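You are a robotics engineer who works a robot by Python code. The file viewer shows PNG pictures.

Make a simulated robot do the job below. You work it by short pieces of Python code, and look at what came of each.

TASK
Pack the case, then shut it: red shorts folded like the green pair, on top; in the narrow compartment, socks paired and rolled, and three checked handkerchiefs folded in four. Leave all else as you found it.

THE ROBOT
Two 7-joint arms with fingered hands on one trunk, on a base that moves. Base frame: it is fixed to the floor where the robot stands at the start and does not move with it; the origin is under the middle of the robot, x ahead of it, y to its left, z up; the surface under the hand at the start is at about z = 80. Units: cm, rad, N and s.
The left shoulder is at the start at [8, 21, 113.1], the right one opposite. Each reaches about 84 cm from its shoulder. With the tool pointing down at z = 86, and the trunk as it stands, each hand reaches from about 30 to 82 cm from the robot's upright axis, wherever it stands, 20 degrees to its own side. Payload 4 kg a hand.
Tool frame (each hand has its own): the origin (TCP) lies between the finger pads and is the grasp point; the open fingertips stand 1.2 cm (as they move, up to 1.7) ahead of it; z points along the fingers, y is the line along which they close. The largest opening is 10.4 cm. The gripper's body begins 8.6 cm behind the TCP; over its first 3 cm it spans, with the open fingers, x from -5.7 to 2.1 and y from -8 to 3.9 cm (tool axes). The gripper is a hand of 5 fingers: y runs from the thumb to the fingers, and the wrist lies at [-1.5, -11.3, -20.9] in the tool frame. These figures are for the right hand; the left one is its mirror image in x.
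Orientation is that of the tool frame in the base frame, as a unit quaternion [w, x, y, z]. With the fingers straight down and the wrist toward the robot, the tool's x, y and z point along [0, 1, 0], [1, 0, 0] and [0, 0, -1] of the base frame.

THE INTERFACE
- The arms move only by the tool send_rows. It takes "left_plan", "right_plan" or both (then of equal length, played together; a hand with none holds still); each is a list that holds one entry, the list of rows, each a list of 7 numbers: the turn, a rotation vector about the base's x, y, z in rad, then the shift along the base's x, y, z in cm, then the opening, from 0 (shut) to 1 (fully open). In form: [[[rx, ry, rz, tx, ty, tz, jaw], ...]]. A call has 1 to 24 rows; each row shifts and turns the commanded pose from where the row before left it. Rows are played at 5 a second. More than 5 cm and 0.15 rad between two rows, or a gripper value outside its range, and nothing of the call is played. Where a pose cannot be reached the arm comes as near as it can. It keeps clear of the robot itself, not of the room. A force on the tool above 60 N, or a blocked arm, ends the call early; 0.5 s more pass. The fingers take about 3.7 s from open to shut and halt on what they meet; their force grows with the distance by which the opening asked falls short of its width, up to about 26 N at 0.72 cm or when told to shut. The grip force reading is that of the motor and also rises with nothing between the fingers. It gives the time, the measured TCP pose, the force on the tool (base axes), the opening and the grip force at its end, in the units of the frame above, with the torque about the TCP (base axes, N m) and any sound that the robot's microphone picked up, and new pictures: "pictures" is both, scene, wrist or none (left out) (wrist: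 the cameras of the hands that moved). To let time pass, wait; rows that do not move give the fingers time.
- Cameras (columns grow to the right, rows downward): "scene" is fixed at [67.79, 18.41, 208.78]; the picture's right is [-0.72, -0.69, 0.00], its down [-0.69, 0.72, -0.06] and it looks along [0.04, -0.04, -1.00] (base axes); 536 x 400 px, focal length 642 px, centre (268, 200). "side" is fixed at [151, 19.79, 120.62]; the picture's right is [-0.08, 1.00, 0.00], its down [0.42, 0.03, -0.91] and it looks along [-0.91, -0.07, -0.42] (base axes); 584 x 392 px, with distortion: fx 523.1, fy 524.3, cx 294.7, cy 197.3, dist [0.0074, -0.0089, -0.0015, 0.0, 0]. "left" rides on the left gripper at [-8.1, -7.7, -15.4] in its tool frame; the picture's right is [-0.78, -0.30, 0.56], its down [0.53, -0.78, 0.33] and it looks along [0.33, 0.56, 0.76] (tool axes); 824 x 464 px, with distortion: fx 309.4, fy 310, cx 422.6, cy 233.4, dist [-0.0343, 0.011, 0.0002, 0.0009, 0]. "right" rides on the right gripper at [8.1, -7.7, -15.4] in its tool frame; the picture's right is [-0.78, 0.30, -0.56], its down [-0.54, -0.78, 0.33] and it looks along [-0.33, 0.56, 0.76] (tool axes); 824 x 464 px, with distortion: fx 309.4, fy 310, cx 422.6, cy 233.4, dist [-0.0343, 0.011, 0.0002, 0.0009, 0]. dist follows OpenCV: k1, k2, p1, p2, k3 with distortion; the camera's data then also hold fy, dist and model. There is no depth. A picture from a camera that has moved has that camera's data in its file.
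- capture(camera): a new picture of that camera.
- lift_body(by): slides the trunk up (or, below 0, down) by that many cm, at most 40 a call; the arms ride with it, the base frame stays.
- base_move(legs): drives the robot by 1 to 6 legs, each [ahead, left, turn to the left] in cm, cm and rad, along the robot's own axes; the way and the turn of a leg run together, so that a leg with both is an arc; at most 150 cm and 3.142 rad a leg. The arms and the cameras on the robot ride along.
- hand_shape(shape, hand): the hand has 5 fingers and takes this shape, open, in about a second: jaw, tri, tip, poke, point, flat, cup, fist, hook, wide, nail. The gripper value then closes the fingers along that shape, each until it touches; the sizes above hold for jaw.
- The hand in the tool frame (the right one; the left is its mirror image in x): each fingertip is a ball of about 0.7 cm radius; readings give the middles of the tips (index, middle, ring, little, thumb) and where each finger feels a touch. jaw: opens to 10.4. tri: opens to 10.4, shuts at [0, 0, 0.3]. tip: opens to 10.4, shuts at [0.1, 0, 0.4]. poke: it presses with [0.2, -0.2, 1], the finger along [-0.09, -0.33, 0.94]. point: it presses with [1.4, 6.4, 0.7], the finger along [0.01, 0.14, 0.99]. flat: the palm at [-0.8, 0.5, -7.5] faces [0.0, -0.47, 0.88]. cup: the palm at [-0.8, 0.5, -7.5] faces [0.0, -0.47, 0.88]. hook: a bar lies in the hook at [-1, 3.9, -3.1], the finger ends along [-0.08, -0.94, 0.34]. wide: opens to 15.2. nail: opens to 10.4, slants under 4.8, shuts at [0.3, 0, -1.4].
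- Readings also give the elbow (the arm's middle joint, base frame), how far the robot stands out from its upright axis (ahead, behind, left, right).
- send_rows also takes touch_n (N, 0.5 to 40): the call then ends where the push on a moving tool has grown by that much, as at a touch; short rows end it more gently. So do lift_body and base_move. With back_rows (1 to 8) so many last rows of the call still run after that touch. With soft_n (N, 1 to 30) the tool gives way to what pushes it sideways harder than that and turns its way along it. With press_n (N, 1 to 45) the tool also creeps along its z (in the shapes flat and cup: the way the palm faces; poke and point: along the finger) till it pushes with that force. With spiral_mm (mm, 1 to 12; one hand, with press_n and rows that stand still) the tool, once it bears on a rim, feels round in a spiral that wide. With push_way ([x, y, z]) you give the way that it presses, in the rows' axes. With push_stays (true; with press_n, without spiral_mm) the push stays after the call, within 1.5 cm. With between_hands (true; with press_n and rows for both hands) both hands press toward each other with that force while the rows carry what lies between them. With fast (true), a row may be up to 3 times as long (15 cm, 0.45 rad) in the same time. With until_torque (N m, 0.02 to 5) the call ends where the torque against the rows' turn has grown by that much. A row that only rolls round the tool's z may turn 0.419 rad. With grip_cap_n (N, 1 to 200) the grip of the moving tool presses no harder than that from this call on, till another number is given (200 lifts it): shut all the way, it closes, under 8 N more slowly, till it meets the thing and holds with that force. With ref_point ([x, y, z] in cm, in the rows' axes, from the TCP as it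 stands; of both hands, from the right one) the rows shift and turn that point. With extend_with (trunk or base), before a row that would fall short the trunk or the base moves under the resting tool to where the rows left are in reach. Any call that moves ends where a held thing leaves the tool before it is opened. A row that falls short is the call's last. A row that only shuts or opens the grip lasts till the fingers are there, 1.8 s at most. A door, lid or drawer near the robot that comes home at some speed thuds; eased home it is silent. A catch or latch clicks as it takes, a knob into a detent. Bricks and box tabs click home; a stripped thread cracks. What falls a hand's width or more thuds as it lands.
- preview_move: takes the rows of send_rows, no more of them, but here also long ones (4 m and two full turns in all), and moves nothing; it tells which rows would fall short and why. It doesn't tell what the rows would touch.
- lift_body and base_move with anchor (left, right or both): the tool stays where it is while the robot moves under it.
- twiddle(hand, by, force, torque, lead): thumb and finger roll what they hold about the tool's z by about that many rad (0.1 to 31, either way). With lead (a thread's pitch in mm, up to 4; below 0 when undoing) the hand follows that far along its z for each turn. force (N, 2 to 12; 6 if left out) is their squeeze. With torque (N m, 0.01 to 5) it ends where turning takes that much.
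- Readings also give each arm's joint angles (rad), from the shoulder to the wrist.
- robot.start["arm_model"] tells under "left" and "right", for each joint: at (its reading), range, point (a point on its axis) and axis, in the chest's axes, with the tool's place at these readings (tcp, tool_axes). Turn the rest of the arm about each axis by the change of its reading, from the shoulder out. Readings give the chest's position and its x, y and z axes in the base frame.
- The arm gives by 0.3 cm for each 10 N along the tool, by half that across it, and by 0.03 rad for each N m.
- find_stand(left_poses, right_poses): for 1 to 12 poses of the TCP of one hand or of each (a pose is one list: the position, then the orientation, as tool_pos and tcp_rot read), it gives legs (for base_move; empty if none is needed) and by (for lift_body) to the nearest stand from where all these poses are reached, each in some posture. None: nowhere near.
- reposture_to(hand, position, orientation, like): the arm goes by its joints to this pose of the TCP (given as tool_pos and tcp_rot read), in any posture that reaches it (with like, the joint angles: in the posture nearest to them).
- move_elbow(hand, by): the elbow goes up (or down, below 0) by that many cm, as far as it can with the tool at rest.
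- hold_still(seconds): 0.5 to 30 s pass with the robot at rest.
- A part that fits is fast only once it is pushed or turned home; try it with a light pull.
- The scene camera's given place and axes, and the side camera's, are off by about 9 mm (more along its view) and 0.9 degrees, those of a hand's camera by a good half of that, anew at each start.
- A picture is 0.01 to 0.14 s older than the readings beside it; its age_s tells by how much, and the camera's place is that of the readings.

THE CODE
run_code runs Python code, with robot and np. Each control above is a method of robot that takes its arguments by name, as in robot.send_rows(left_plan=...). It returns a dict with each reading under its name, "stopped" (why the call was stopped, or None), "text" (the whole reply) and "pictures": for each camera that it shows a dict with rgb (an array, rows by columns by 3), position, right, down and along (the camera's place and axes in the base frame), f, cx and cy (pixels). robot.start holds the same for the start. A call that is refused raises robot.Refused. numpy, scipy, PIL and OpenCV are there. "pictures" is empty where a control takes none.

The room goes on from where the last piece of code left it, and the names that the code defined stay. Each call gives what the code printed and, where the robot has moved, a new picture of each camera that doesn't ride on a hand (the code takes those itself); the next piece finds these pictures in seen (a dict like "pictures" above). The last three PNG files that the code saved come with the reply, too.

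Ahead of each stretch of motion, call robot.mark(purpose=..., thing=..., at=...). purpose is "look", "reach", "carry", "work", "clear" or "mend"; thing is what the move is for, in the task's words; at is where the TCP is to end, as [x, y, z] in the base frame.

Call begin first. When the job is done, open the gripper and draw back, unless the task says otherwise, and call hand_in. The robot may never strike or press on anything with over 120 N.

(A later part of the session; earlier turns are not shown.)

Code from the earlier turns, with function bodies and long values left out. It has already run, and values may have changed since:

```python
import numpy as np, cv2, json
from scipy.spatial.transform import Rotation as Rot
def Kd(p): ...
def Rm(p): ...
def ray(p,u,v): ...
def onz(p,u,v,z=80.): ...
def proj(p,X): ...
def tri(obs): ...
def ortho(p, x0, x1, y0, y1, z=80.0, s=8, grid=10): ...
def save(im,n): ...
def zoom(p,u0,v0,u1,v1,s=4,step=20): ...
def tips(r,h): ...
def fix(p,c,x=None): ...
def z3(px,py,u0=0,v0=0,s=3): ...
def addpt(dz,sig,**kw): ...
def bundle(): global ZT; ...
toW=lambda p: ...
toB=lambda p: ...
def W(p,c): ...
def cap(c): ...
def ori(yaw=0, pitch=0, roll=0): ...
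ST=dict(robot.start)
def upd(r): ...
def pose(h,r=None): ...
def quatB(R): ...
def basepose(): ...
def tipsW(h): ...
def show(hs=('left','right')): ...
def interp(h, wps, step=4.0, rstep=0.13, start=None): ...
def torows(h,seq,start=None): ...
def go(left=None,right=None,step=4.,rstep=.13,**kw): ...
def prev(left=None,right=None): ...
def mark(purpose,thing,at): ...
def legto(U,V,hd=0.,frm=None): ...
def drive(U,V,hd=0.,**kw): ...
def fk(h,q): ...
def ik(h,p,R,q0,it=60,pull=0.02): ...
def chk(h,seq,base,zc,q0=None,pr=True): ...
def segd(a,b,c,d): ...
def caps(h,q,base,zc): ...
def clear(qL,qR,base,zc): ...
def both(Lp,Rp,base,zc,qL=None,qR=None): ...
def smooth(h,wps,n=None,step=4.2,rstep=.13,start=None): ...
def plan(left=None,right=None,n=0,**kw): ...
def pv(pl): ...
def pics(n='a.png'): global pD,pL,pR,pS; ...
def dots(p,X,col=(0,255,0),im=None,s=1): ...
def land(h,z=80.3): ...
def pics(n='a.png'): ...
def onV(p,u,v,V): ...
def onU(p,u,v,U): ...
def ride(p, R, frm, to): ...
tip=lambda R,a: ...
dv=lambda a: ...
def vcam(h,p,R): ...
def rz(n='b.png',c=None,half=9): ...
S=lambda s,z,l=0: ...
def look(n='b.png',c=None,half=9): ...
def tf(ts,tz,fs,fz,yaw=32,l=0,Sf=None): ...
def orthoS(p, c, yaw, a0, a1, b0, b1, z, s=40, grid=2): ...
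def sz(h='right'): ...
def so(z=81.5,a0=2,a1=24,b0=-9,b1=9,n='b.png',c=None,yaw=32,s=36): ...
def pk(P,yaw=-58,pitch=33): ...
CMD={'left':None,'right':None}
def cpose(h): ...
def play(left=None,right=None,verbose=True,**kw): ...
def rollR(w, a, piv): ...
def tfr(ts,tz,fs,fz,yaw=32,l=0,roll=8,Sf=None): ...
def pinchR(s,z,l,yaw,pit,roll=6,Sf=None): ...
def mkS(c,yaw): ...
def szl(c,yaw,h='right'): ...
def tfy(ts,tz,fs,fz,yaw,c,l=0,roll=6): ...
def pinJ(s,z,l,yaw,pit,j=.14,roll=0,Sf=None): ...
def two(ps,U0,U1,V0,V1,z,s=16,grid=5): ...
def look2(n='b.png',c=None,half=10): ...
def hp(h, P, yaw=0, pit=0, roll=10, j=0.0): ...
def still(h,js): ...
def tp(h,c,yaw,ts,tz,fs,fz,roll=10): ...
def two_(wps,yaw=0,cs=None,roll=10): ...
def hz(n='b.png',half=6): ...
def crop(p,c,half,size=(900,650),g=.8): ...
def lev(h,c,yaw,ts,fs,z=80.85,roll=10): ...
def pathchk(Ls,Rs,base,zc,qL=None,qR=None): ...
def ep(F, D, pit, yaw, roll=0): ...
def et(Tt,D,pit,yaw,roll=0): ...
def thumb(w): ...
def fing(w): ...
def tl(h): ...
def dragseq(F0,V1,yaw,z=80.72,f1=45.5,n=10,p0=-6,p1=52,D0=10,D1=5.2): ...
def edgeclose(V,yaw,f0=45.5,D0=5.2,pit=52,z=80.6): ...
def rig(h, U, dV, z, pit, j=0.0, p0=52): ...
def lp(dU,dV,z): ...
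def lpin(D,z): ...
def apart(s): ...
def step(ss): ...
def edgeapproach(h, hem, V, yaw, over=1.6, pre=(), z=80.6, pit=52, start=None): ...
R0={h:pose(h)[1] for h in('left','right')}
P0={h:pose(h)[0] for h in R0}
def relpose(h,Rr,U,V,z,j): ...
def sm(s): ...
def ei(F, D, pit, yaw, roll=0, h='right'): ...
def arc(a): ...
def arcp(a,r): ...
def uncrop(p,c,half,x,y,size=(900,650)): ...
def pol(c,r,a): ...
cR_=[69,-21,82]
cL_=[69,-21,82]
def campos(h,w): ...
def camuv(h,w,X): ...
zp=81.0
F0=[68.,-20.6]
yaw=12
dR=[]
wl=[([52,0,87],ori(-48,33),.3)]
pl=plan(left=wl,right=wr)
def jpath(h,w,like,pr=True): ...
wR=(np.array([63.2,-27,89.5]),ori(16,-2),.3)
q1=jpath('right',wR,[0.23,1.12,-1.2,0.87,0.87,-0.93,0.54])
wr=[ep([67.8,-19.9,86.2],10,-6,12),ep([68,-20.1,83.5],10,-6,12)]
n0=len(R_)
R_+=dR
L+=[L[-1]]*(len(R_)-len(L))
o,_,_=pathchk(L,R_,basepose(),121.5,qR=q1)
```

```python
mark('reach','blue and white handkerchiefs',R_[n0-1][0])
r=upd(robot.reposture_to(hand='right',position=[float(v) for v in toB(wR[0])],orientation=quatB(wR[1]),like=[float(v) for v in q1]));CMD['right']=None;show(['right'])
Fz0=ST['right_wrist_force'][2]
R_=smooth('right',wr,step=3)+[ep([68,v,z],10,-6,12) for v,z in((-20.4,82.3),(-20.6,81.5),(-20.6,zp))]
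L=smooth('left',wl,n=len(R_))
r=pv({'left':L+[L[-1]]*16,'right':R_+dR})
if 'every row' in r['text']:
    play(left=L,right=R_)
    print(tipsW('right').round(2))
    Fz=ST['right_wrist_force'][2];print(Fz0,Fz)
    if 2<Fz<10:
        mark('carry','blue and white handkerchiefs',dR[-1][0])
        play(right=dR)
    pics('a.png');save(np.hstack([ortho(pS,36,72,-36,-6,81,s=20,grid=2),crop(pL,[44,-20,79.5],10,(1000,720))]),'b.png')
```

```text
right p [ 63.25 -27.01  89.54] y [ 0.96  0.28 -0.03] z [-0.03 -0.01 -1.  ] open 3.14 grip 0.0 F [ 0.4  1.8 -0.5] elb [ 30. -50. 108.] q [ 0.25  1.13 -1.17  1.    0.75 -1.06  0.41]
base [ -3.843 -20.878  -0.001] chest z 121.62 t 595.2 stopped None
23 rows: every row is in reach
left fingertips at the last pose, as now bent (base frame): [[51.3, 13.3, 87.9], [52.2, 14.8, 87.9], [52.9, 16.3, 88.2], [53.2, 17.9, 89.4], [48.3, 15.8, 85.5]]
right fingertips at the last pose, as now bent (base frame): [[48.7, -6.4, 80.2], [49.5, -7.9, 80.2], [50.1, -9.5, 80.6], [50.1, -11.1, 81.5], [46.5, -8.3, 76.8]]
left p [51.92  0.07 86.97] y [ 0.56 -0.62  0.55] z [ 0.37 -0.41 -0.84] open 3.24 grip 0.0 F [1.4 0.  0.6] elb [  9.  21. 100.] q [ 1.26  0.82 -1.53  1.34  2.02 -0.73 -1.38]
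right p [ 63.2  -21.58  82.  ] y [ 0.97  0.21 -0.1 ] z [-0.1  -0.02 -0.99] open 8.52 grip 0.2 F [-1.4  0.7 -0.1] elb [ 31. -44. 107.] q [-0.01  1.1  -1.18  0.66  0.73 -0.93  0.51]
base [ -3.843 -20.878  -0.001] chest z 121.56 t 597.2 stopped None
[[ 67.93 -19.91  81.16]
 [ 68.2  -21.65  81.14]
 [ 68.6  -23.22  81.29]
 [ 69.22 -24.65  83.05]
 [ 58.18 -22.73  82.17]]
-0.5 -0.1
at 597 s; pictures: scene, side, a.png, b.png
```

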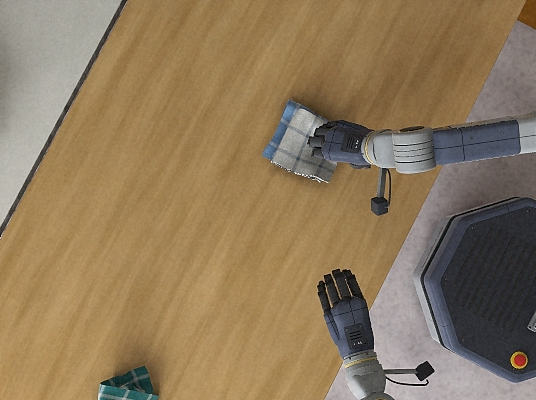

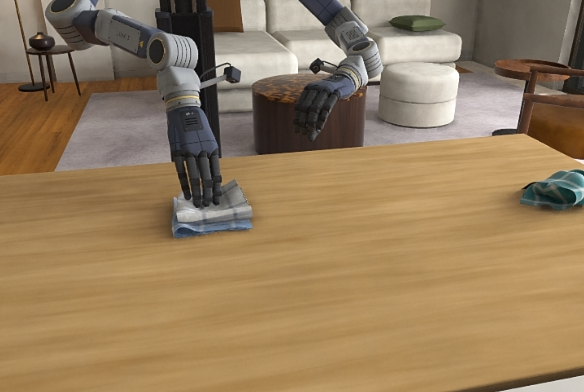

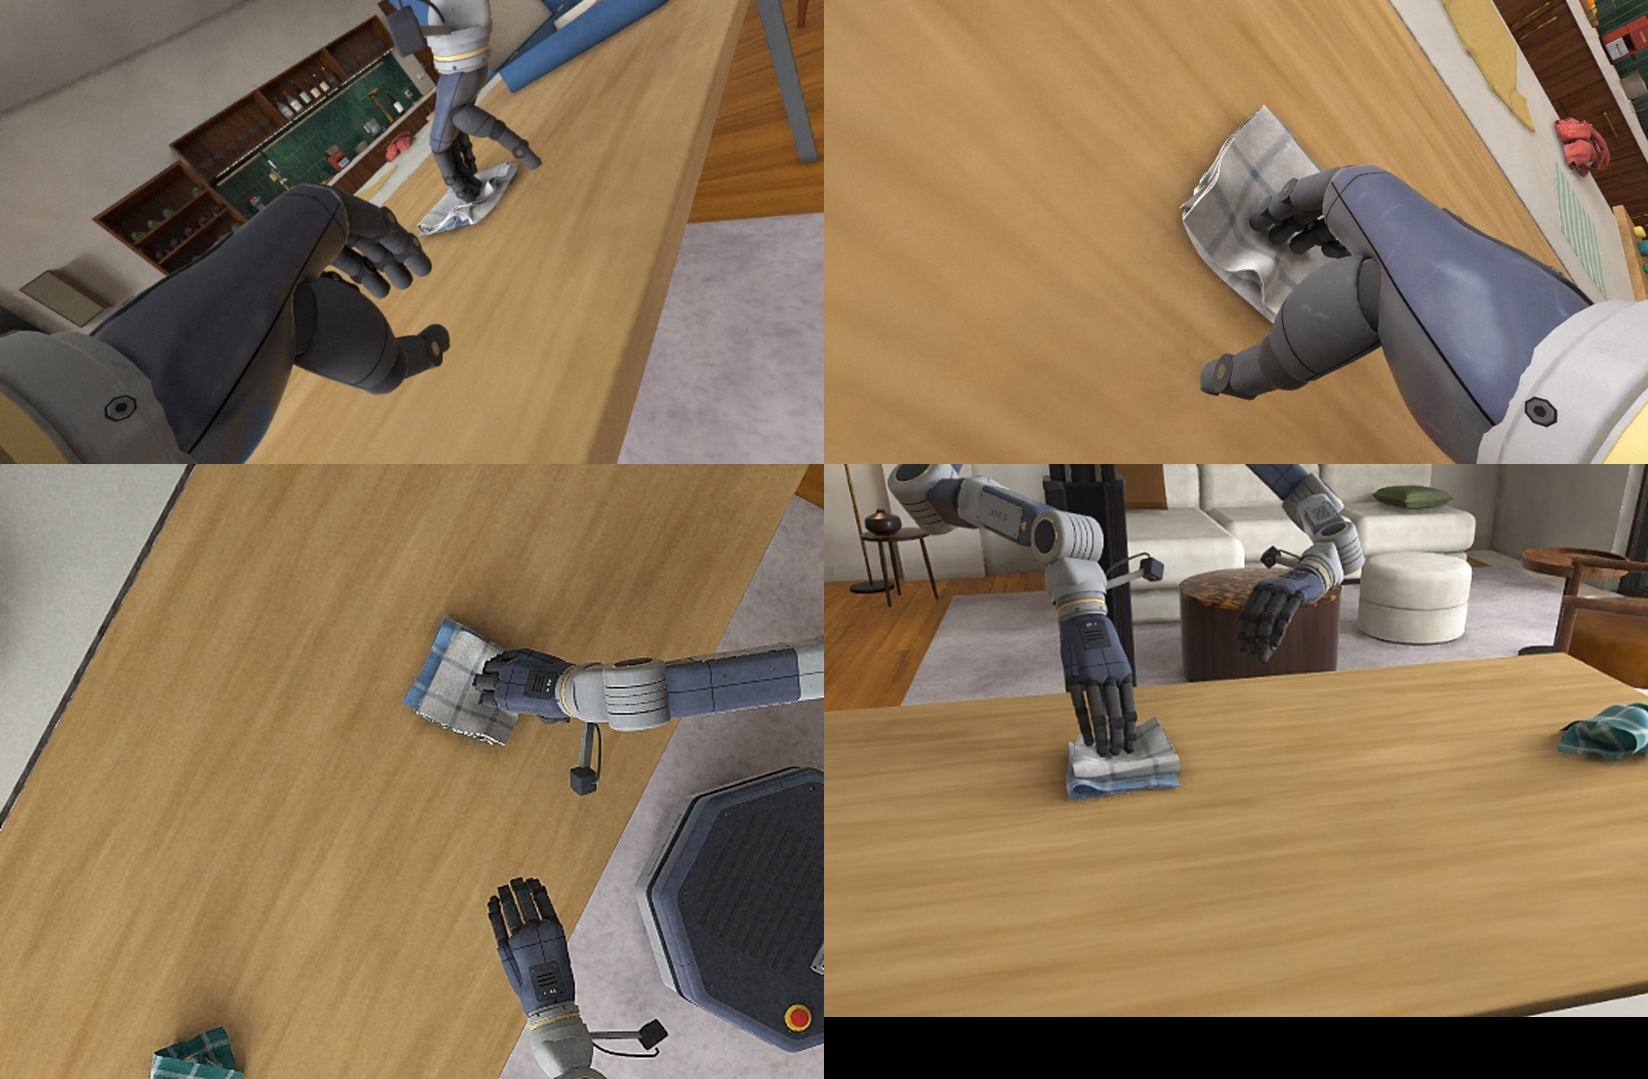

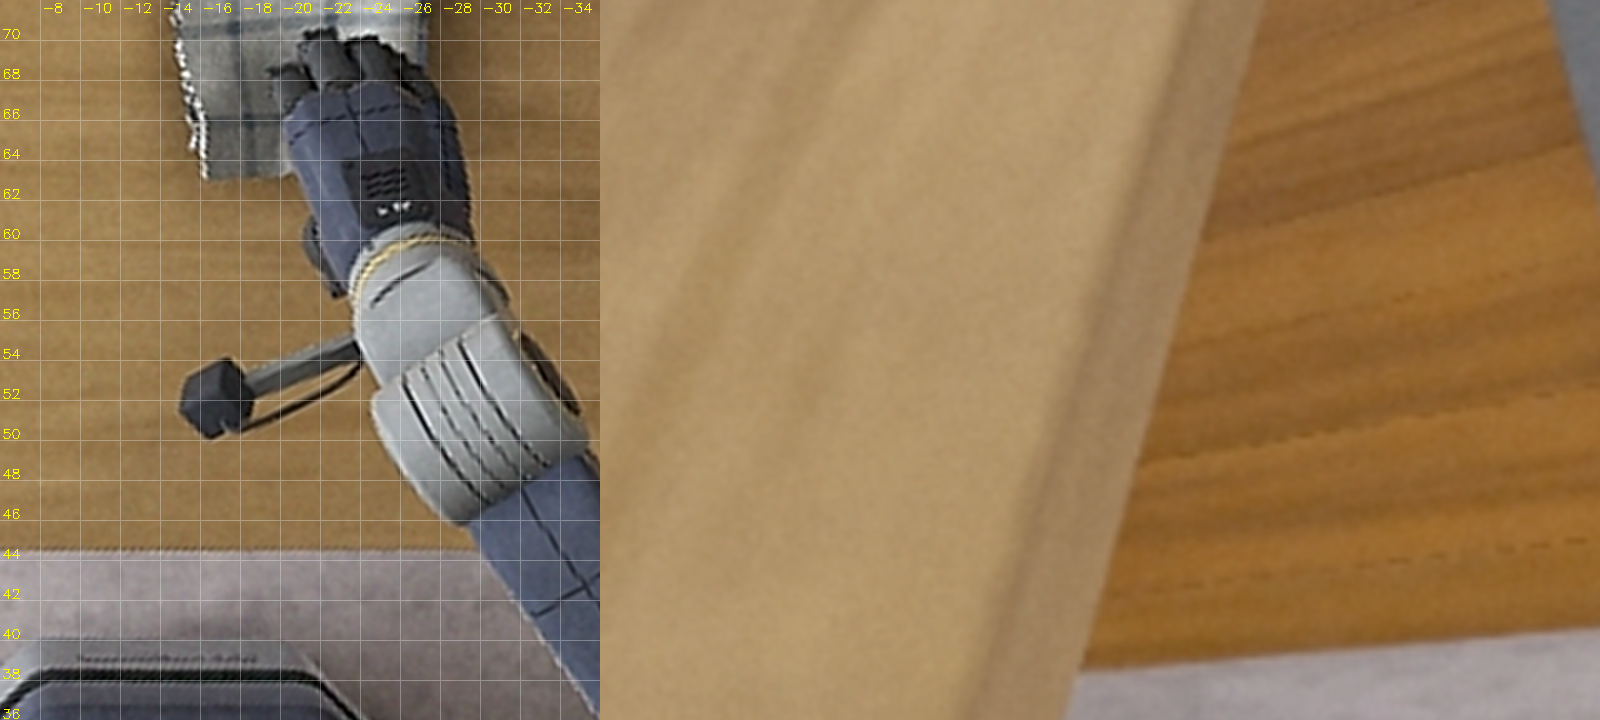

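```python
def mkdrag(F0,V1,zp,yaw,f1=45.5,D1=6.2,n=16):
    out=[]
    for i in range(1,n+1):
        s=i/n;u=.35*sm(s)+.65*(1-(1-s)**1.7);f=F0[0]+(f1-F0[0])*u
        k=np.clip((54.-f)/(54.-f1),0,1)
        out.append((f,F0[1]+(V1-F0[1])*u))
    i0=next(i for i,(f,v) in enumerate(out) if f<53.2)-1
    return [ep([f,v,zp],10-(10-D1)*np.clip((i-i0-1)/(n-2-i0),0,1),-6+58*np.clip((i-i0)/(n-1-i0),0,1),yaw) for i,(f,v) in enumerate(out)]
zp=80.68
play(right=[ep([68,-20.6,zp],10,-6,12)]);print(tipsW('right').round(2),[ (k,ST[k]) for k in ST if 'touch' in k])
Fz=ST['right_wrist_force'][2]
dR=mkdrag([68,-20.6],-20.6,zp,12)
print([(fing(w)[0].round(1),thumb(w)[[0,2]].round(1).tolist()) for w in dR])
if 1.5<Fz<10:
    mark('carry','blue and white handkerchiefs',dR[-1][0])
    play(right=dR)
    pics('a.png');save(np.hstack([ortho(pS,36,72,-36,-6,81,s=20,grid=2),crop(pL,[44,-20,79.5],10,(1000,720))]),'b.png')
```

```text
right p [ 63.17 -21.61  81.9 ] y [ 0.97  0.21 -0.09] z [-0.09 -0.02 -1.  ] open 8.52 grip 0.1 F [ 0.  -0.5  6.4] elb [ 31. -44. 107.] q [-0.    1.1  -1.18  0.67  0.72 -0.92  0.52]
base [ -3.846 -20.887  -0.001] chest z 121.57 t 597.9 stopped None
[[ 67.91 -19.94  81.11]
 [ 68.18 -21.68  81.1 ]
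 [ 68.58 -23.25  81.25]
 [ 69.18 -24.68  83.02]
 [ 58.15 -22.76  82.01]] [('left_touch', [[-0.98, 1.9, 1.08], None, None, None, None]), ('right_touch', [[1.04, 2.25, 1.21], None, None, None, None])]
[(np.float64(66.4), [56.7, 81.8]), (np.float64(64.7), [55.0, 81.8]), (np.float64(62.9), [53.2, 81.8]), (np.float64(61.1), [51.4, 81.8]), (np.float64(59.3), [49.6, 81.8]), (np.float64(57.5), [47.7, 81.8]), (np.float64(55.7), [46.0, 81.8]), (np.float64(53.9), [44.2, 81.8]), (np.float64(52.3), [42.5, 80.5]), (np.float64(50.8), [41.6, 79.4]), (np.float64(49.4), [40.9, 78.3]), (np.float64(48.1), [40.6, 77.5]), (np.float64(47.1), [40.4, 76.8]), (np.float64(46.3), [40.6, 76.3]), (np.float64(45.7), [41.0, 76.0]), (np.float64(45.5), [41.7, 75.8])]
right p [ 43.24 -21.19  78.55] y [0.6  0.12 0.79] z [ 0.77  0.17 -0.61] open 5.21 grip 3.9 F [ 0.4 -1.2  3.3] elb [ 11. -53.  94.] q [ 0.94  0.4  -2.26  1.34 -1.51 -1.05  2.12]
base [ -3.843 -20.878  -0.001] chest z 121.59 t 601.7 stopped None
at 602 s; pictures: scene, side, a.png, b.png
```

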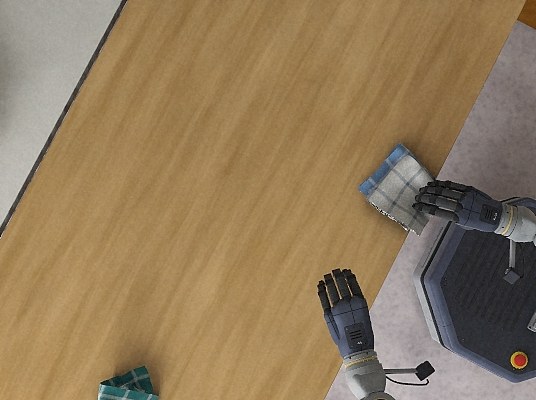

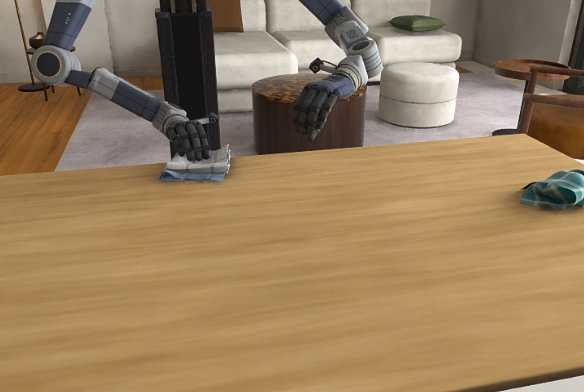

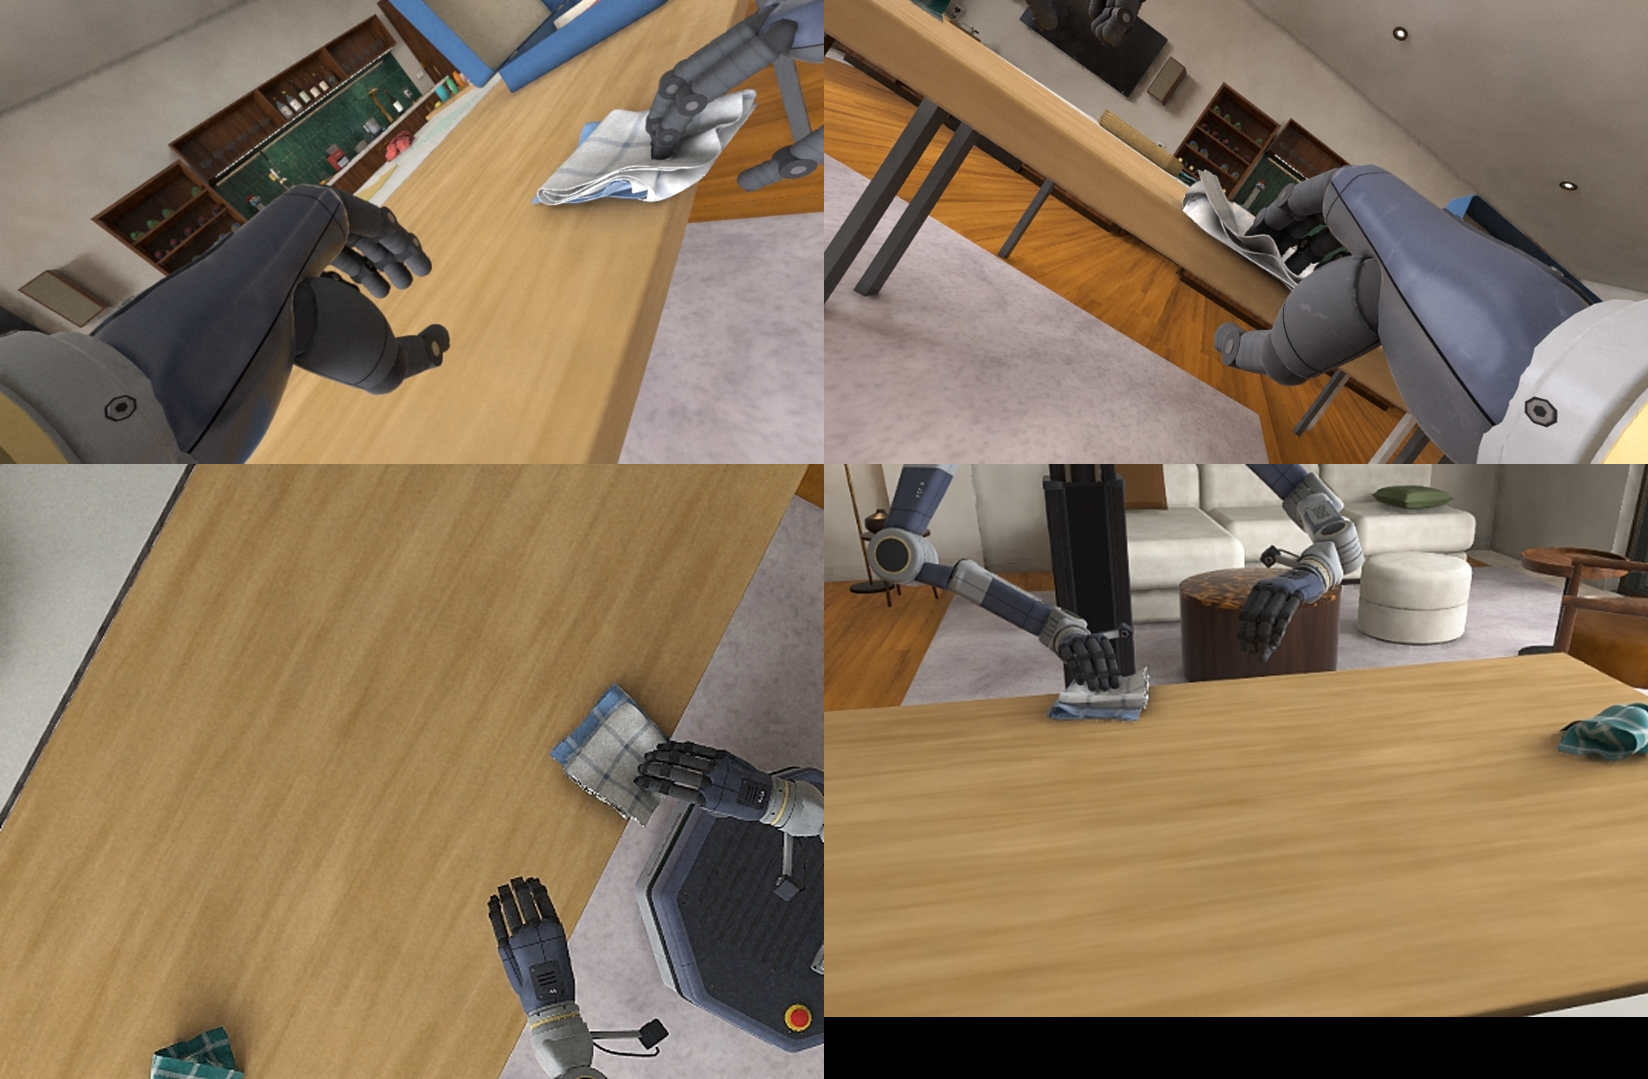

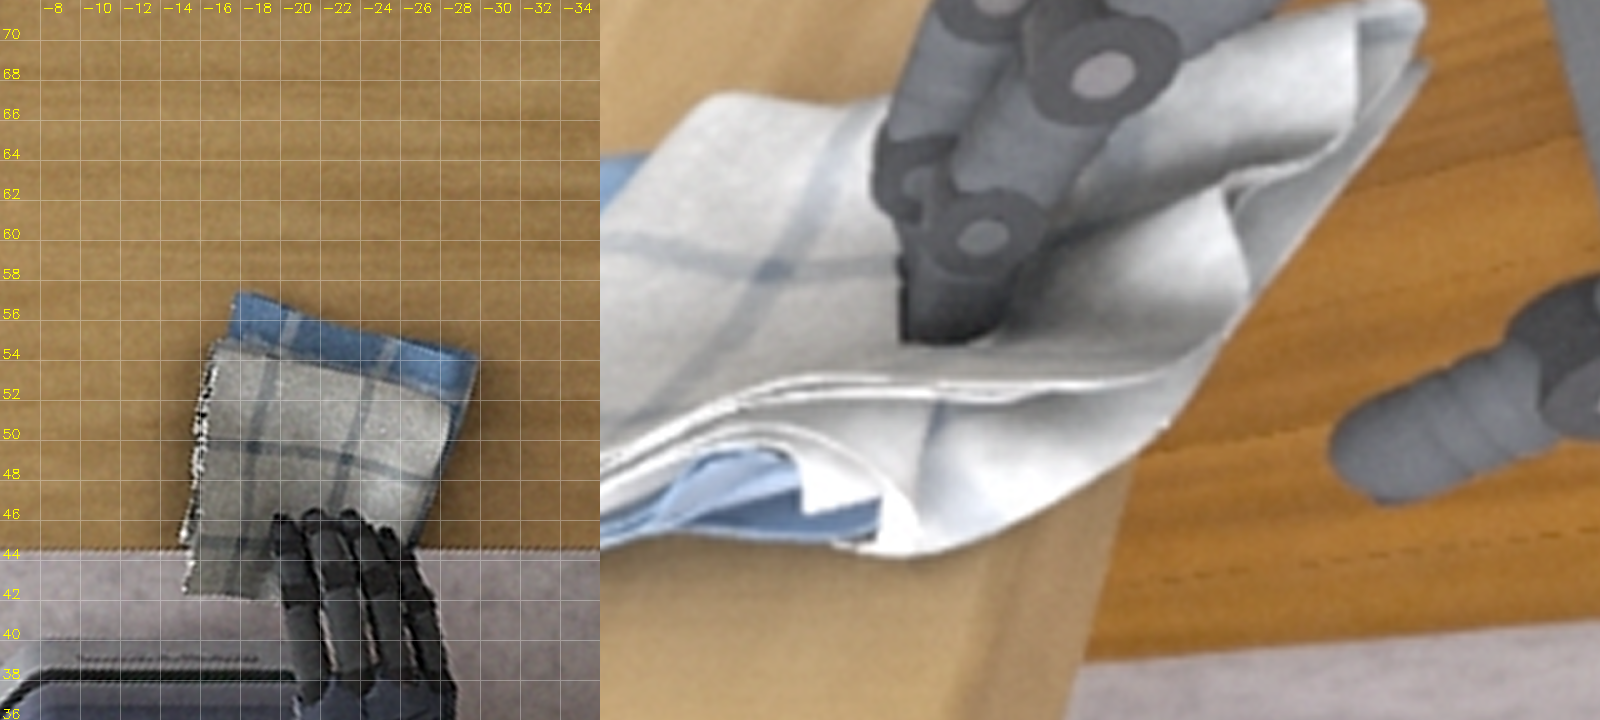

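```python
yw=5;Vp=-21.3
a=[ep([45.5,-20.6,82],7,52,11),ep([45.7,-20.7,83.8],8,50,9),ep([46.8,-21.1,84],8,50,6),ep([47.2,Vp,82.6],7.2,51,yw),ep([47.2,Vp,81.4],6.5,52,yw),ep([47.2,Vp,80.75],6.2,52,yw),ep([46.7,Vp,80.72],5.9,52,yw),ep([46.0,Vp,80.72],5.6,52,yw),ep([45.5,Vp,80.72],5.2,52,yw)]
print([thumb(w).round(1).tolist() for w in a])
cR=edgeclose(Vp,yw,z=80.78)
r=pv({'right':a+cR})
if 'every row' in r['text']:
    mark('reach','blue and white handkerchiefs',cR[-1][0])
    play(right=a);print(tipsW('right').round(2))
    pics('a.png');save(np.hstack([ortho(pS,36,62,-34,-10,81,s=27.7,grid=2)[:720],crop(pL,[44,-20,79.5],10,(1000,720))]),'b.png')
```

```text
[[41.2, -21.4, 76.5], [40.6, -21.5, 77.7], [41.6, -21.6, 77.9], [42.6, -21.7, 77.0], [43.2, -21.7, 76.3], [43.3, -21.6, 75.9], [43.0, -21.6, 76.1], [42.5, -21.6, 76.4], [42.3, -21.6, 76.7]]
18 rows: every row is in reach
right fingertips at the last pose, as now bent (base frame): [[49.7, -6.4, 83.0], [50.4, -8.0, 83.0], [50.7, -9.7, 83.1], [50.3, -11.5, 83.9], [46.2, -8.5, 78.0]]
right p [ 43.64 -21.41  78.94] y [0.61 0.05 0.79] z [ 0.79  0.07 -0.62] open 4.15 grip 1.9 F [1.9 0.5 2.4] elb [  9. -51.  93.] q [ 0.94  0.3  -2.17  1.31 -1.52 -1.09  2.03]
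base [ -3.833 -20.88   -0.001] chest z 121.6 t 604.2 stopped None
[[ 45.72 -20.49  81.01]
 [ 45.84 -22.37  81.03]
 [ 45.66 -24.11  81.03]
 [ 44.8  -25.61  81.82]
 [ 42.33 -21.54  76.67]]
at 605 s; pictures: scene, side, a.png, b.png
```

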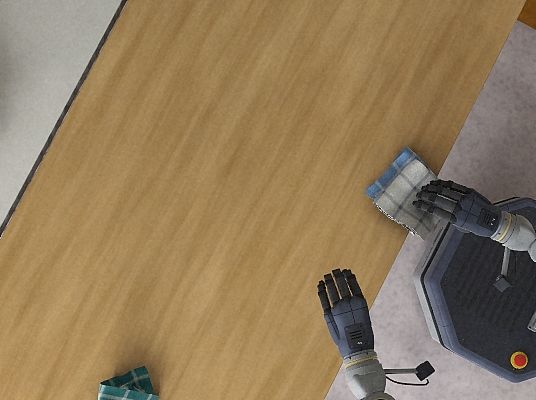

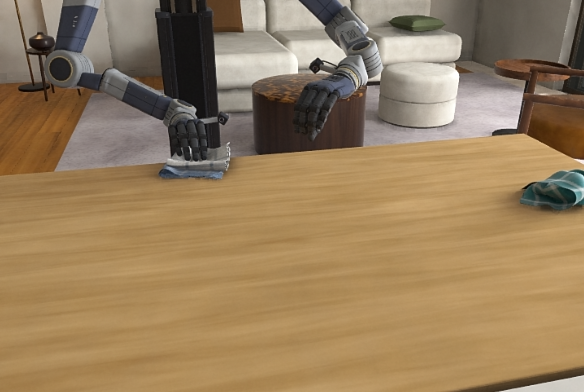

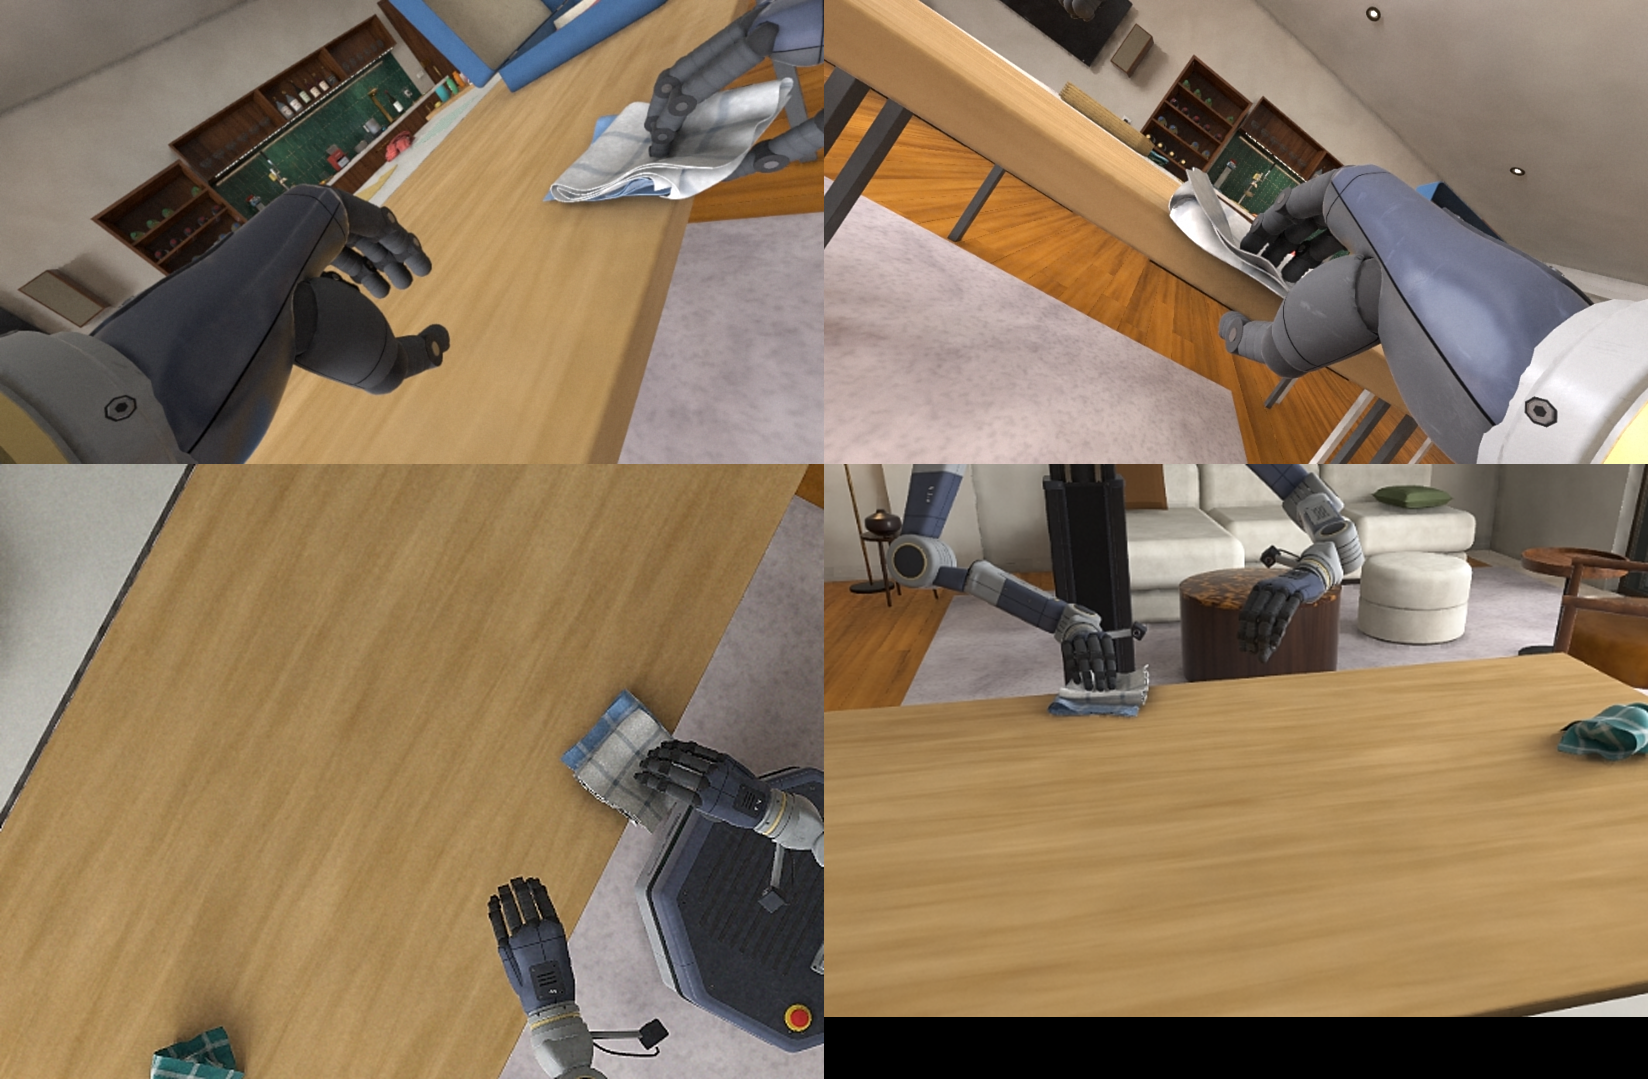

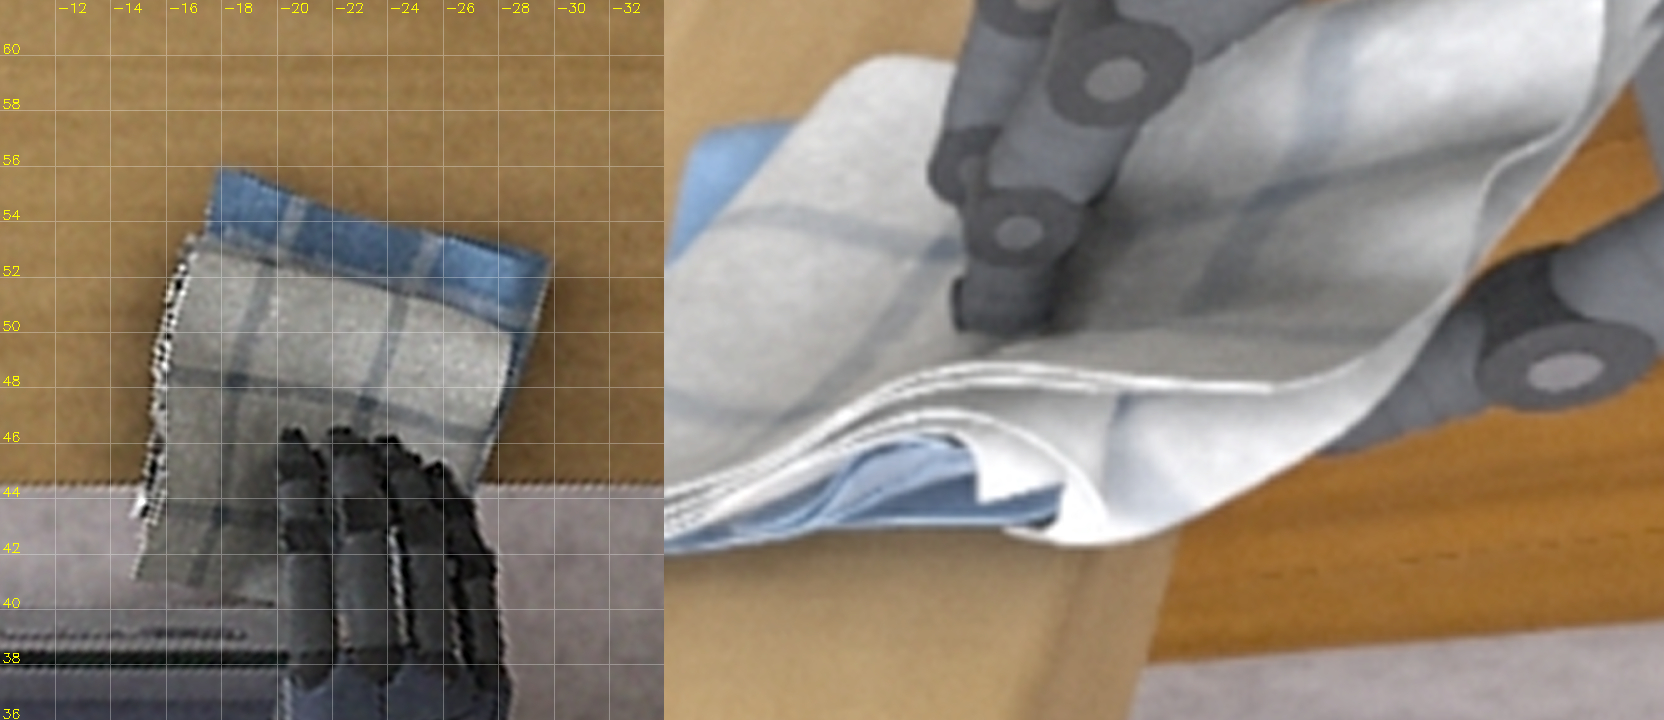

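```python
cR=edgeclose(Vp,yw,z=80.75)
play(right=cR,grip_cap_n=14)
R0['right']=pose('right')[1];P0['right']=pose('right')[0];h='right'
def rigz(h,U,V,z,pit,dyaw=0,j=0.,p0=52):
    # the pinched cloth turned about z by dyaw (its own axes squared up), then pitched about V
    return (np.array([U,V,z],float),Rot.from_rotvec([0,np.radians(p0-pit),0])*Rot.from_euler('z',dyaw,degrees=True)*R0[h],j)
wr=[rigz(h,44.2,-21.6,83.5,52,1),rigz(h,47.5,-24,91,48,6),rigz(h,52,-37,99,42,13),rigz(h,54,-51,101,40,14)]
wl=[([46,-12,97],ori(-49,20),.3),([38,-27,100],ori(-50,10),.3)]
pl=plan(right=wr,left=wl,step=3.3)
o,_,_=pathchk(pl['left'],pl['right'],basepose(),121.6);print(o[:,[0,3,6]].T)
r=pv(pl)
```

```text
right p [ 43.36 -21.38  80.57] y [0.62 0.06 0.78] z [ 0.78  0.07 -0.62] open 0.96 grip 6.8 F [ 0.2 -0.2 -1.3] elb [  9. -52.  93.] q [ 0.96  0.32 -2.21  1.39 -1.46 -1.1   1.96]
base [ -3.843 -20.878  -0.001] chest z 121.59 t 607.0 stopped None
[[ 0.    0.    0.    0.    0.    0.    0.    0.    0.    0.    0.    0.    0.  ]
 [ 0.    0.    0.    0.    0.    0.    0.    0.    0.    0.    0.    0.    0.  ]
 [14.37 12.43 10.96 10.05 10.05 10.84 12.13 13.58 14.71 14.85 15.21 15.76 16.48]]
13 rows: every row is in reach
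left fingertips at the last pose, as now bent (base frame): [[45.8, -16.7, 100.0], [46.7, -15.3, 100.0], [47.6, -13.8, 100.4], [48.4, -12.6, 101.6], [42.3, -13.7, 99.3]]
right fingertips at the last pose, as now bent (base frame): [[67.3, -31.9, 101.8], [68.5, -33.2, 102.0], [68.9, -35.0, 101.7], [69.2, -36.7, 102.6], [66.5, -33.3, 100.7]]
at 608 s; pictures: scene, side
```

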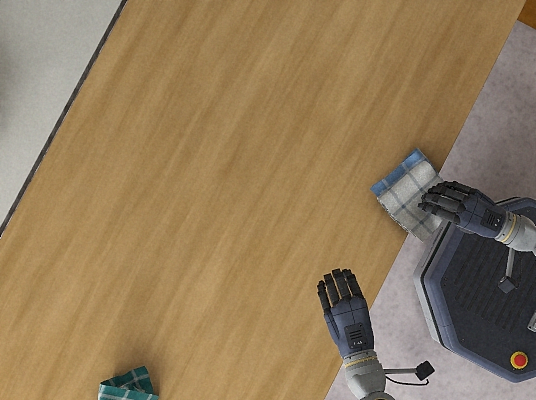

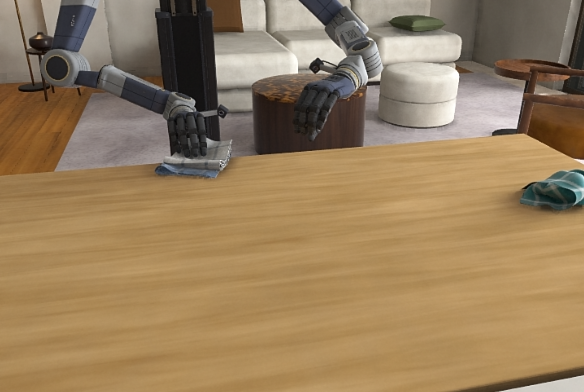

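```python
pics('a.png');print(tipsW('right').round(2),tl('right'),ST['right_touch']);show(['right'])
save(np.hstack([crop(pR,[43.5,-21.5,80.3],7),crop(pL,[43.5,-21,80],9)]),'b.png')
```

```text
[[ 44.69 -20.64  81.61]
 [ 45.13 -22.32  82.14]
 [ 44.45 -24.16  81.61]
 [ 43.42 -25.7   82.14]
 [ 43.51 -21.39  80.2 ]] [[ 0.61  1.68  0.44]
 [-1.1   2.27  0.35]
 [-2.87  1.33  0.01]
 [-4.31  1.02 -1.23]
 [-0.02 -0.2   0.34]] [[1.04, 2.25, 1.21], None, None, None, None]
right p [ 43.36 -21.38  80.57] y [0.62 0.06 0.78] z [ 0.78  0.07 -0.62] open 0.96 grip 6.8 F [ 0.2 -0.2 -1.3] elb [  9. -52.  93.] q [ 0.96  0.32 -2.21  1.39 -1.46 -1.1   1.96]
base [ -3.843 -20.878  -0.001] chest z 121.59 t 607.0 stopped None
at 609 s; pictures: a.png, b.png
```

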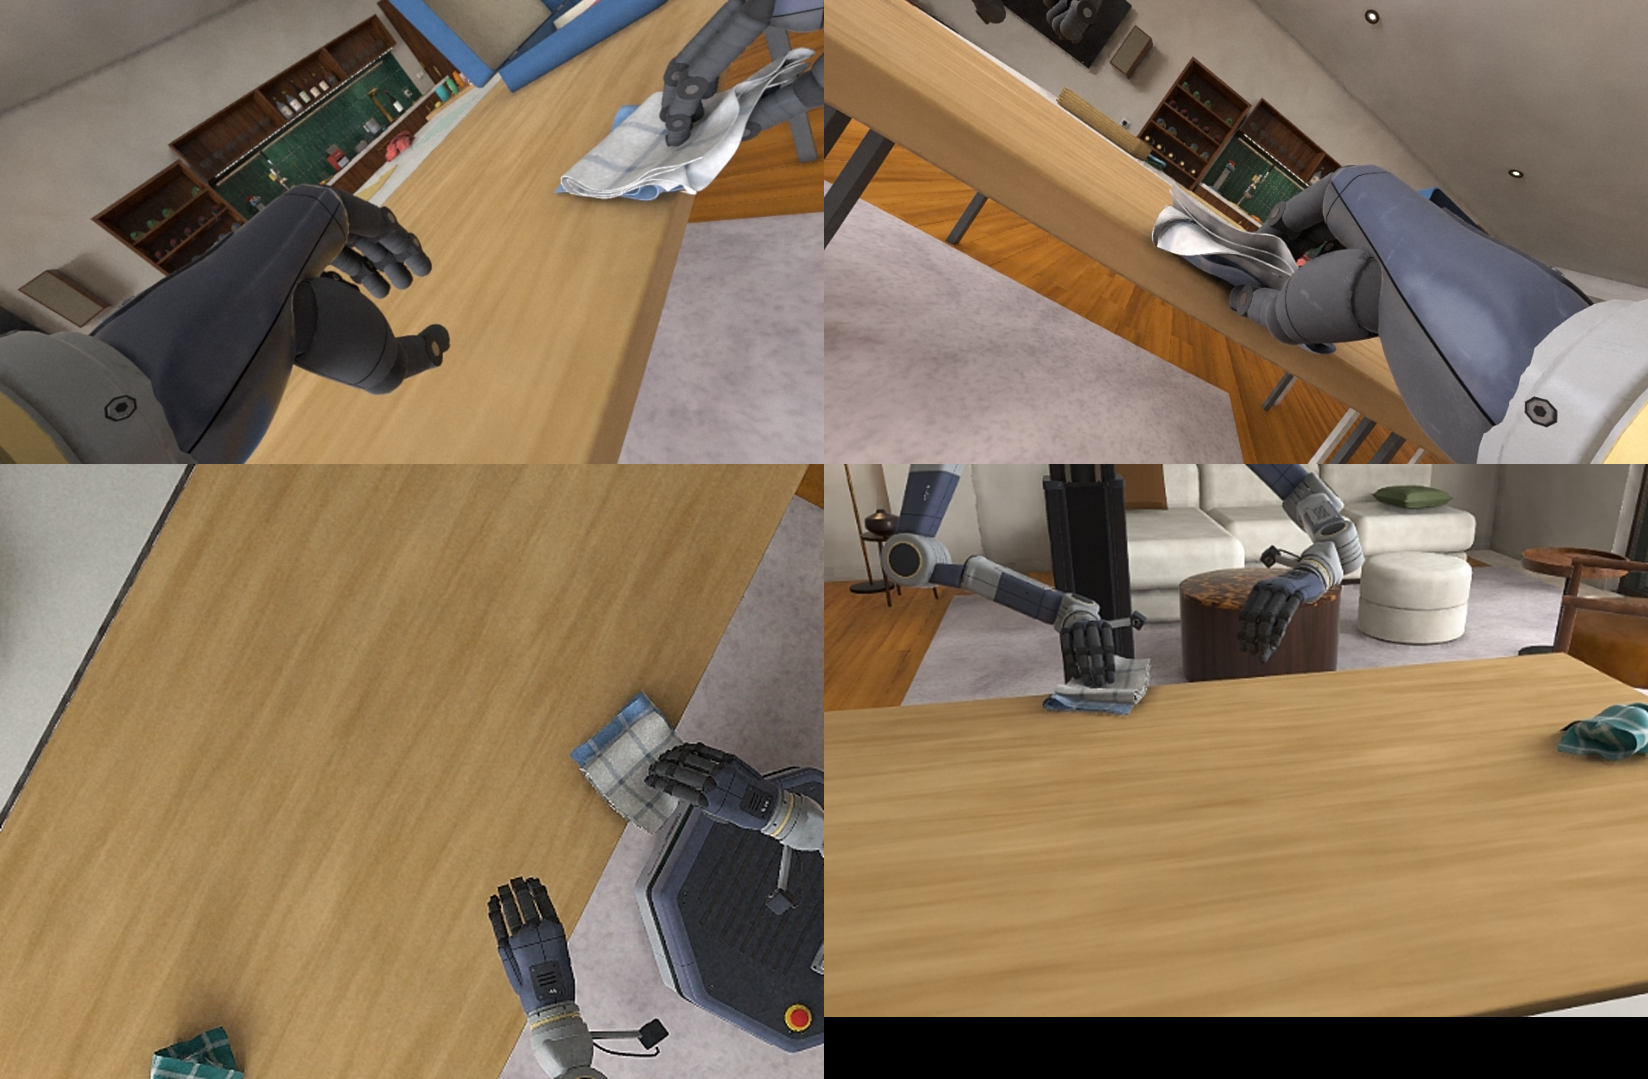

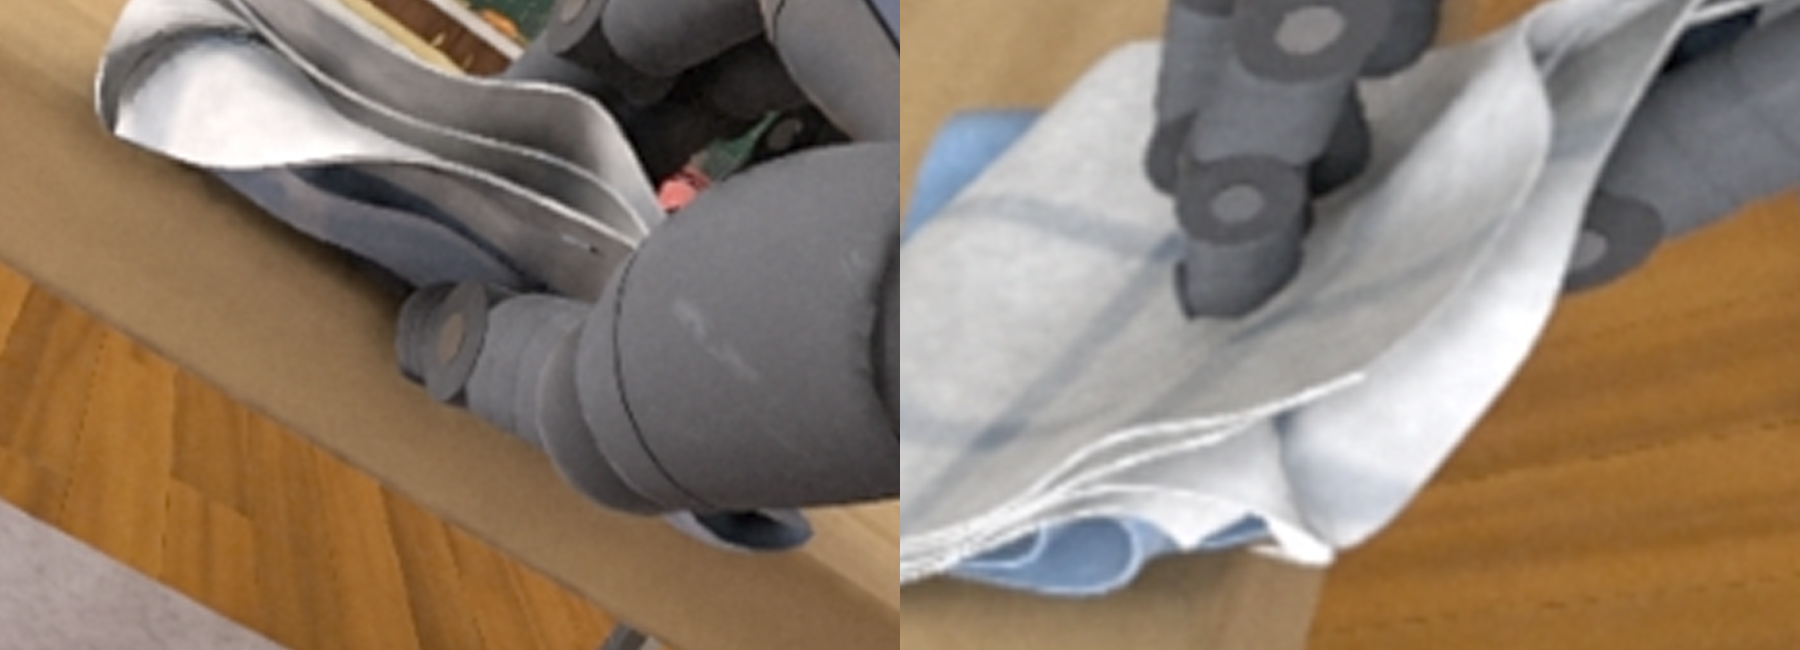

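```python
mark('carry','blue and white handkerchiefs',[80,-118,96])
play(left=pl['left'][:4],right=pl['right'][:4]);print(tl('right'))
if ST['right_grip_force']>4 and not ST.get('stopped'):
    play(left=pl['left'][4:],right=pl['right'][4:]);print(tl('right'))
pics('a.png');c=pose('right')[0]+[1,0,-3];save(np.vstack([np.hstack([crop(pR,c,11),crop(pL,c,11)]),np.hstack([crop(pD,c,11),crop(pS,c,11)])]),'b.png')
```

```text
left p [48.43 -7.27 94.37] y [ 0.6  -0.68  0.42] z [ 0.28 -0.31 -0.91] open 3.24 grip 0.1 F [ 0.2  0.7 -0.3] elb [ 14.  27. 111.] q [ 1.18  1.23 -1.77  1.74  1.7  -0.42 -0.57]
right p [ 47.87 -24.57  91.78] y [0.67 0.12 0.74] z [ 0.72  0.16 -0.68] open 0.12 grip 14.0 F [-1.3  0.2 -2.5] elb [ 10. -57.  95.] q [ 1.08  0.52 -2.04  1.82 -0.98 -0.82  1.5 ]
base [ -3.843 -20.878  -0.001] chest z 121.56 t 611.1 stopped None
[[ 0.61  1.35  0.39]
 [-1.22  0.95  0.48]
 [-2.77  0.5   0.03]
 [-4.19  0.66 -1.24]
 [ 0.02 -0.41  0.37]]
left p [ 38.02 -27.09  99.96] y [ 0.63 -0.76  0.18] z [ 0.12 -0.13 -0.98] open 3.24 grip 0.0 F [ 1.3  1.8 -0.3] elb [ 30.  15. 117.] q [ 0.48  1.43 -1.6   2.    0.86 -0.97  0.82]
right p [ 54.11 -51.02 100.98] y [0.73 0.21 0.65] z [ 0.6   0.25 -0.76] open 0.12 grip 13.8 F [-0.3  1.1 -1.2] elb [  6. -71. 115.] q [ 1.44  1.35 -1.83  1.72 -0.07  0.    1.44]
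base [ -3.843 -20.878  -0.001] chest z 121.5 t 614.3 stopped None
[[ 0.61  1.35  0.39]
 [-1.22  0.95  0.48]
 [-2.77  0.5   0.03]
 [-4.19  0.66 -1.24]
 [ 0.02 -0.41  0.37]]
at 614 s; pictures: scene, side, a.png, b.png
```

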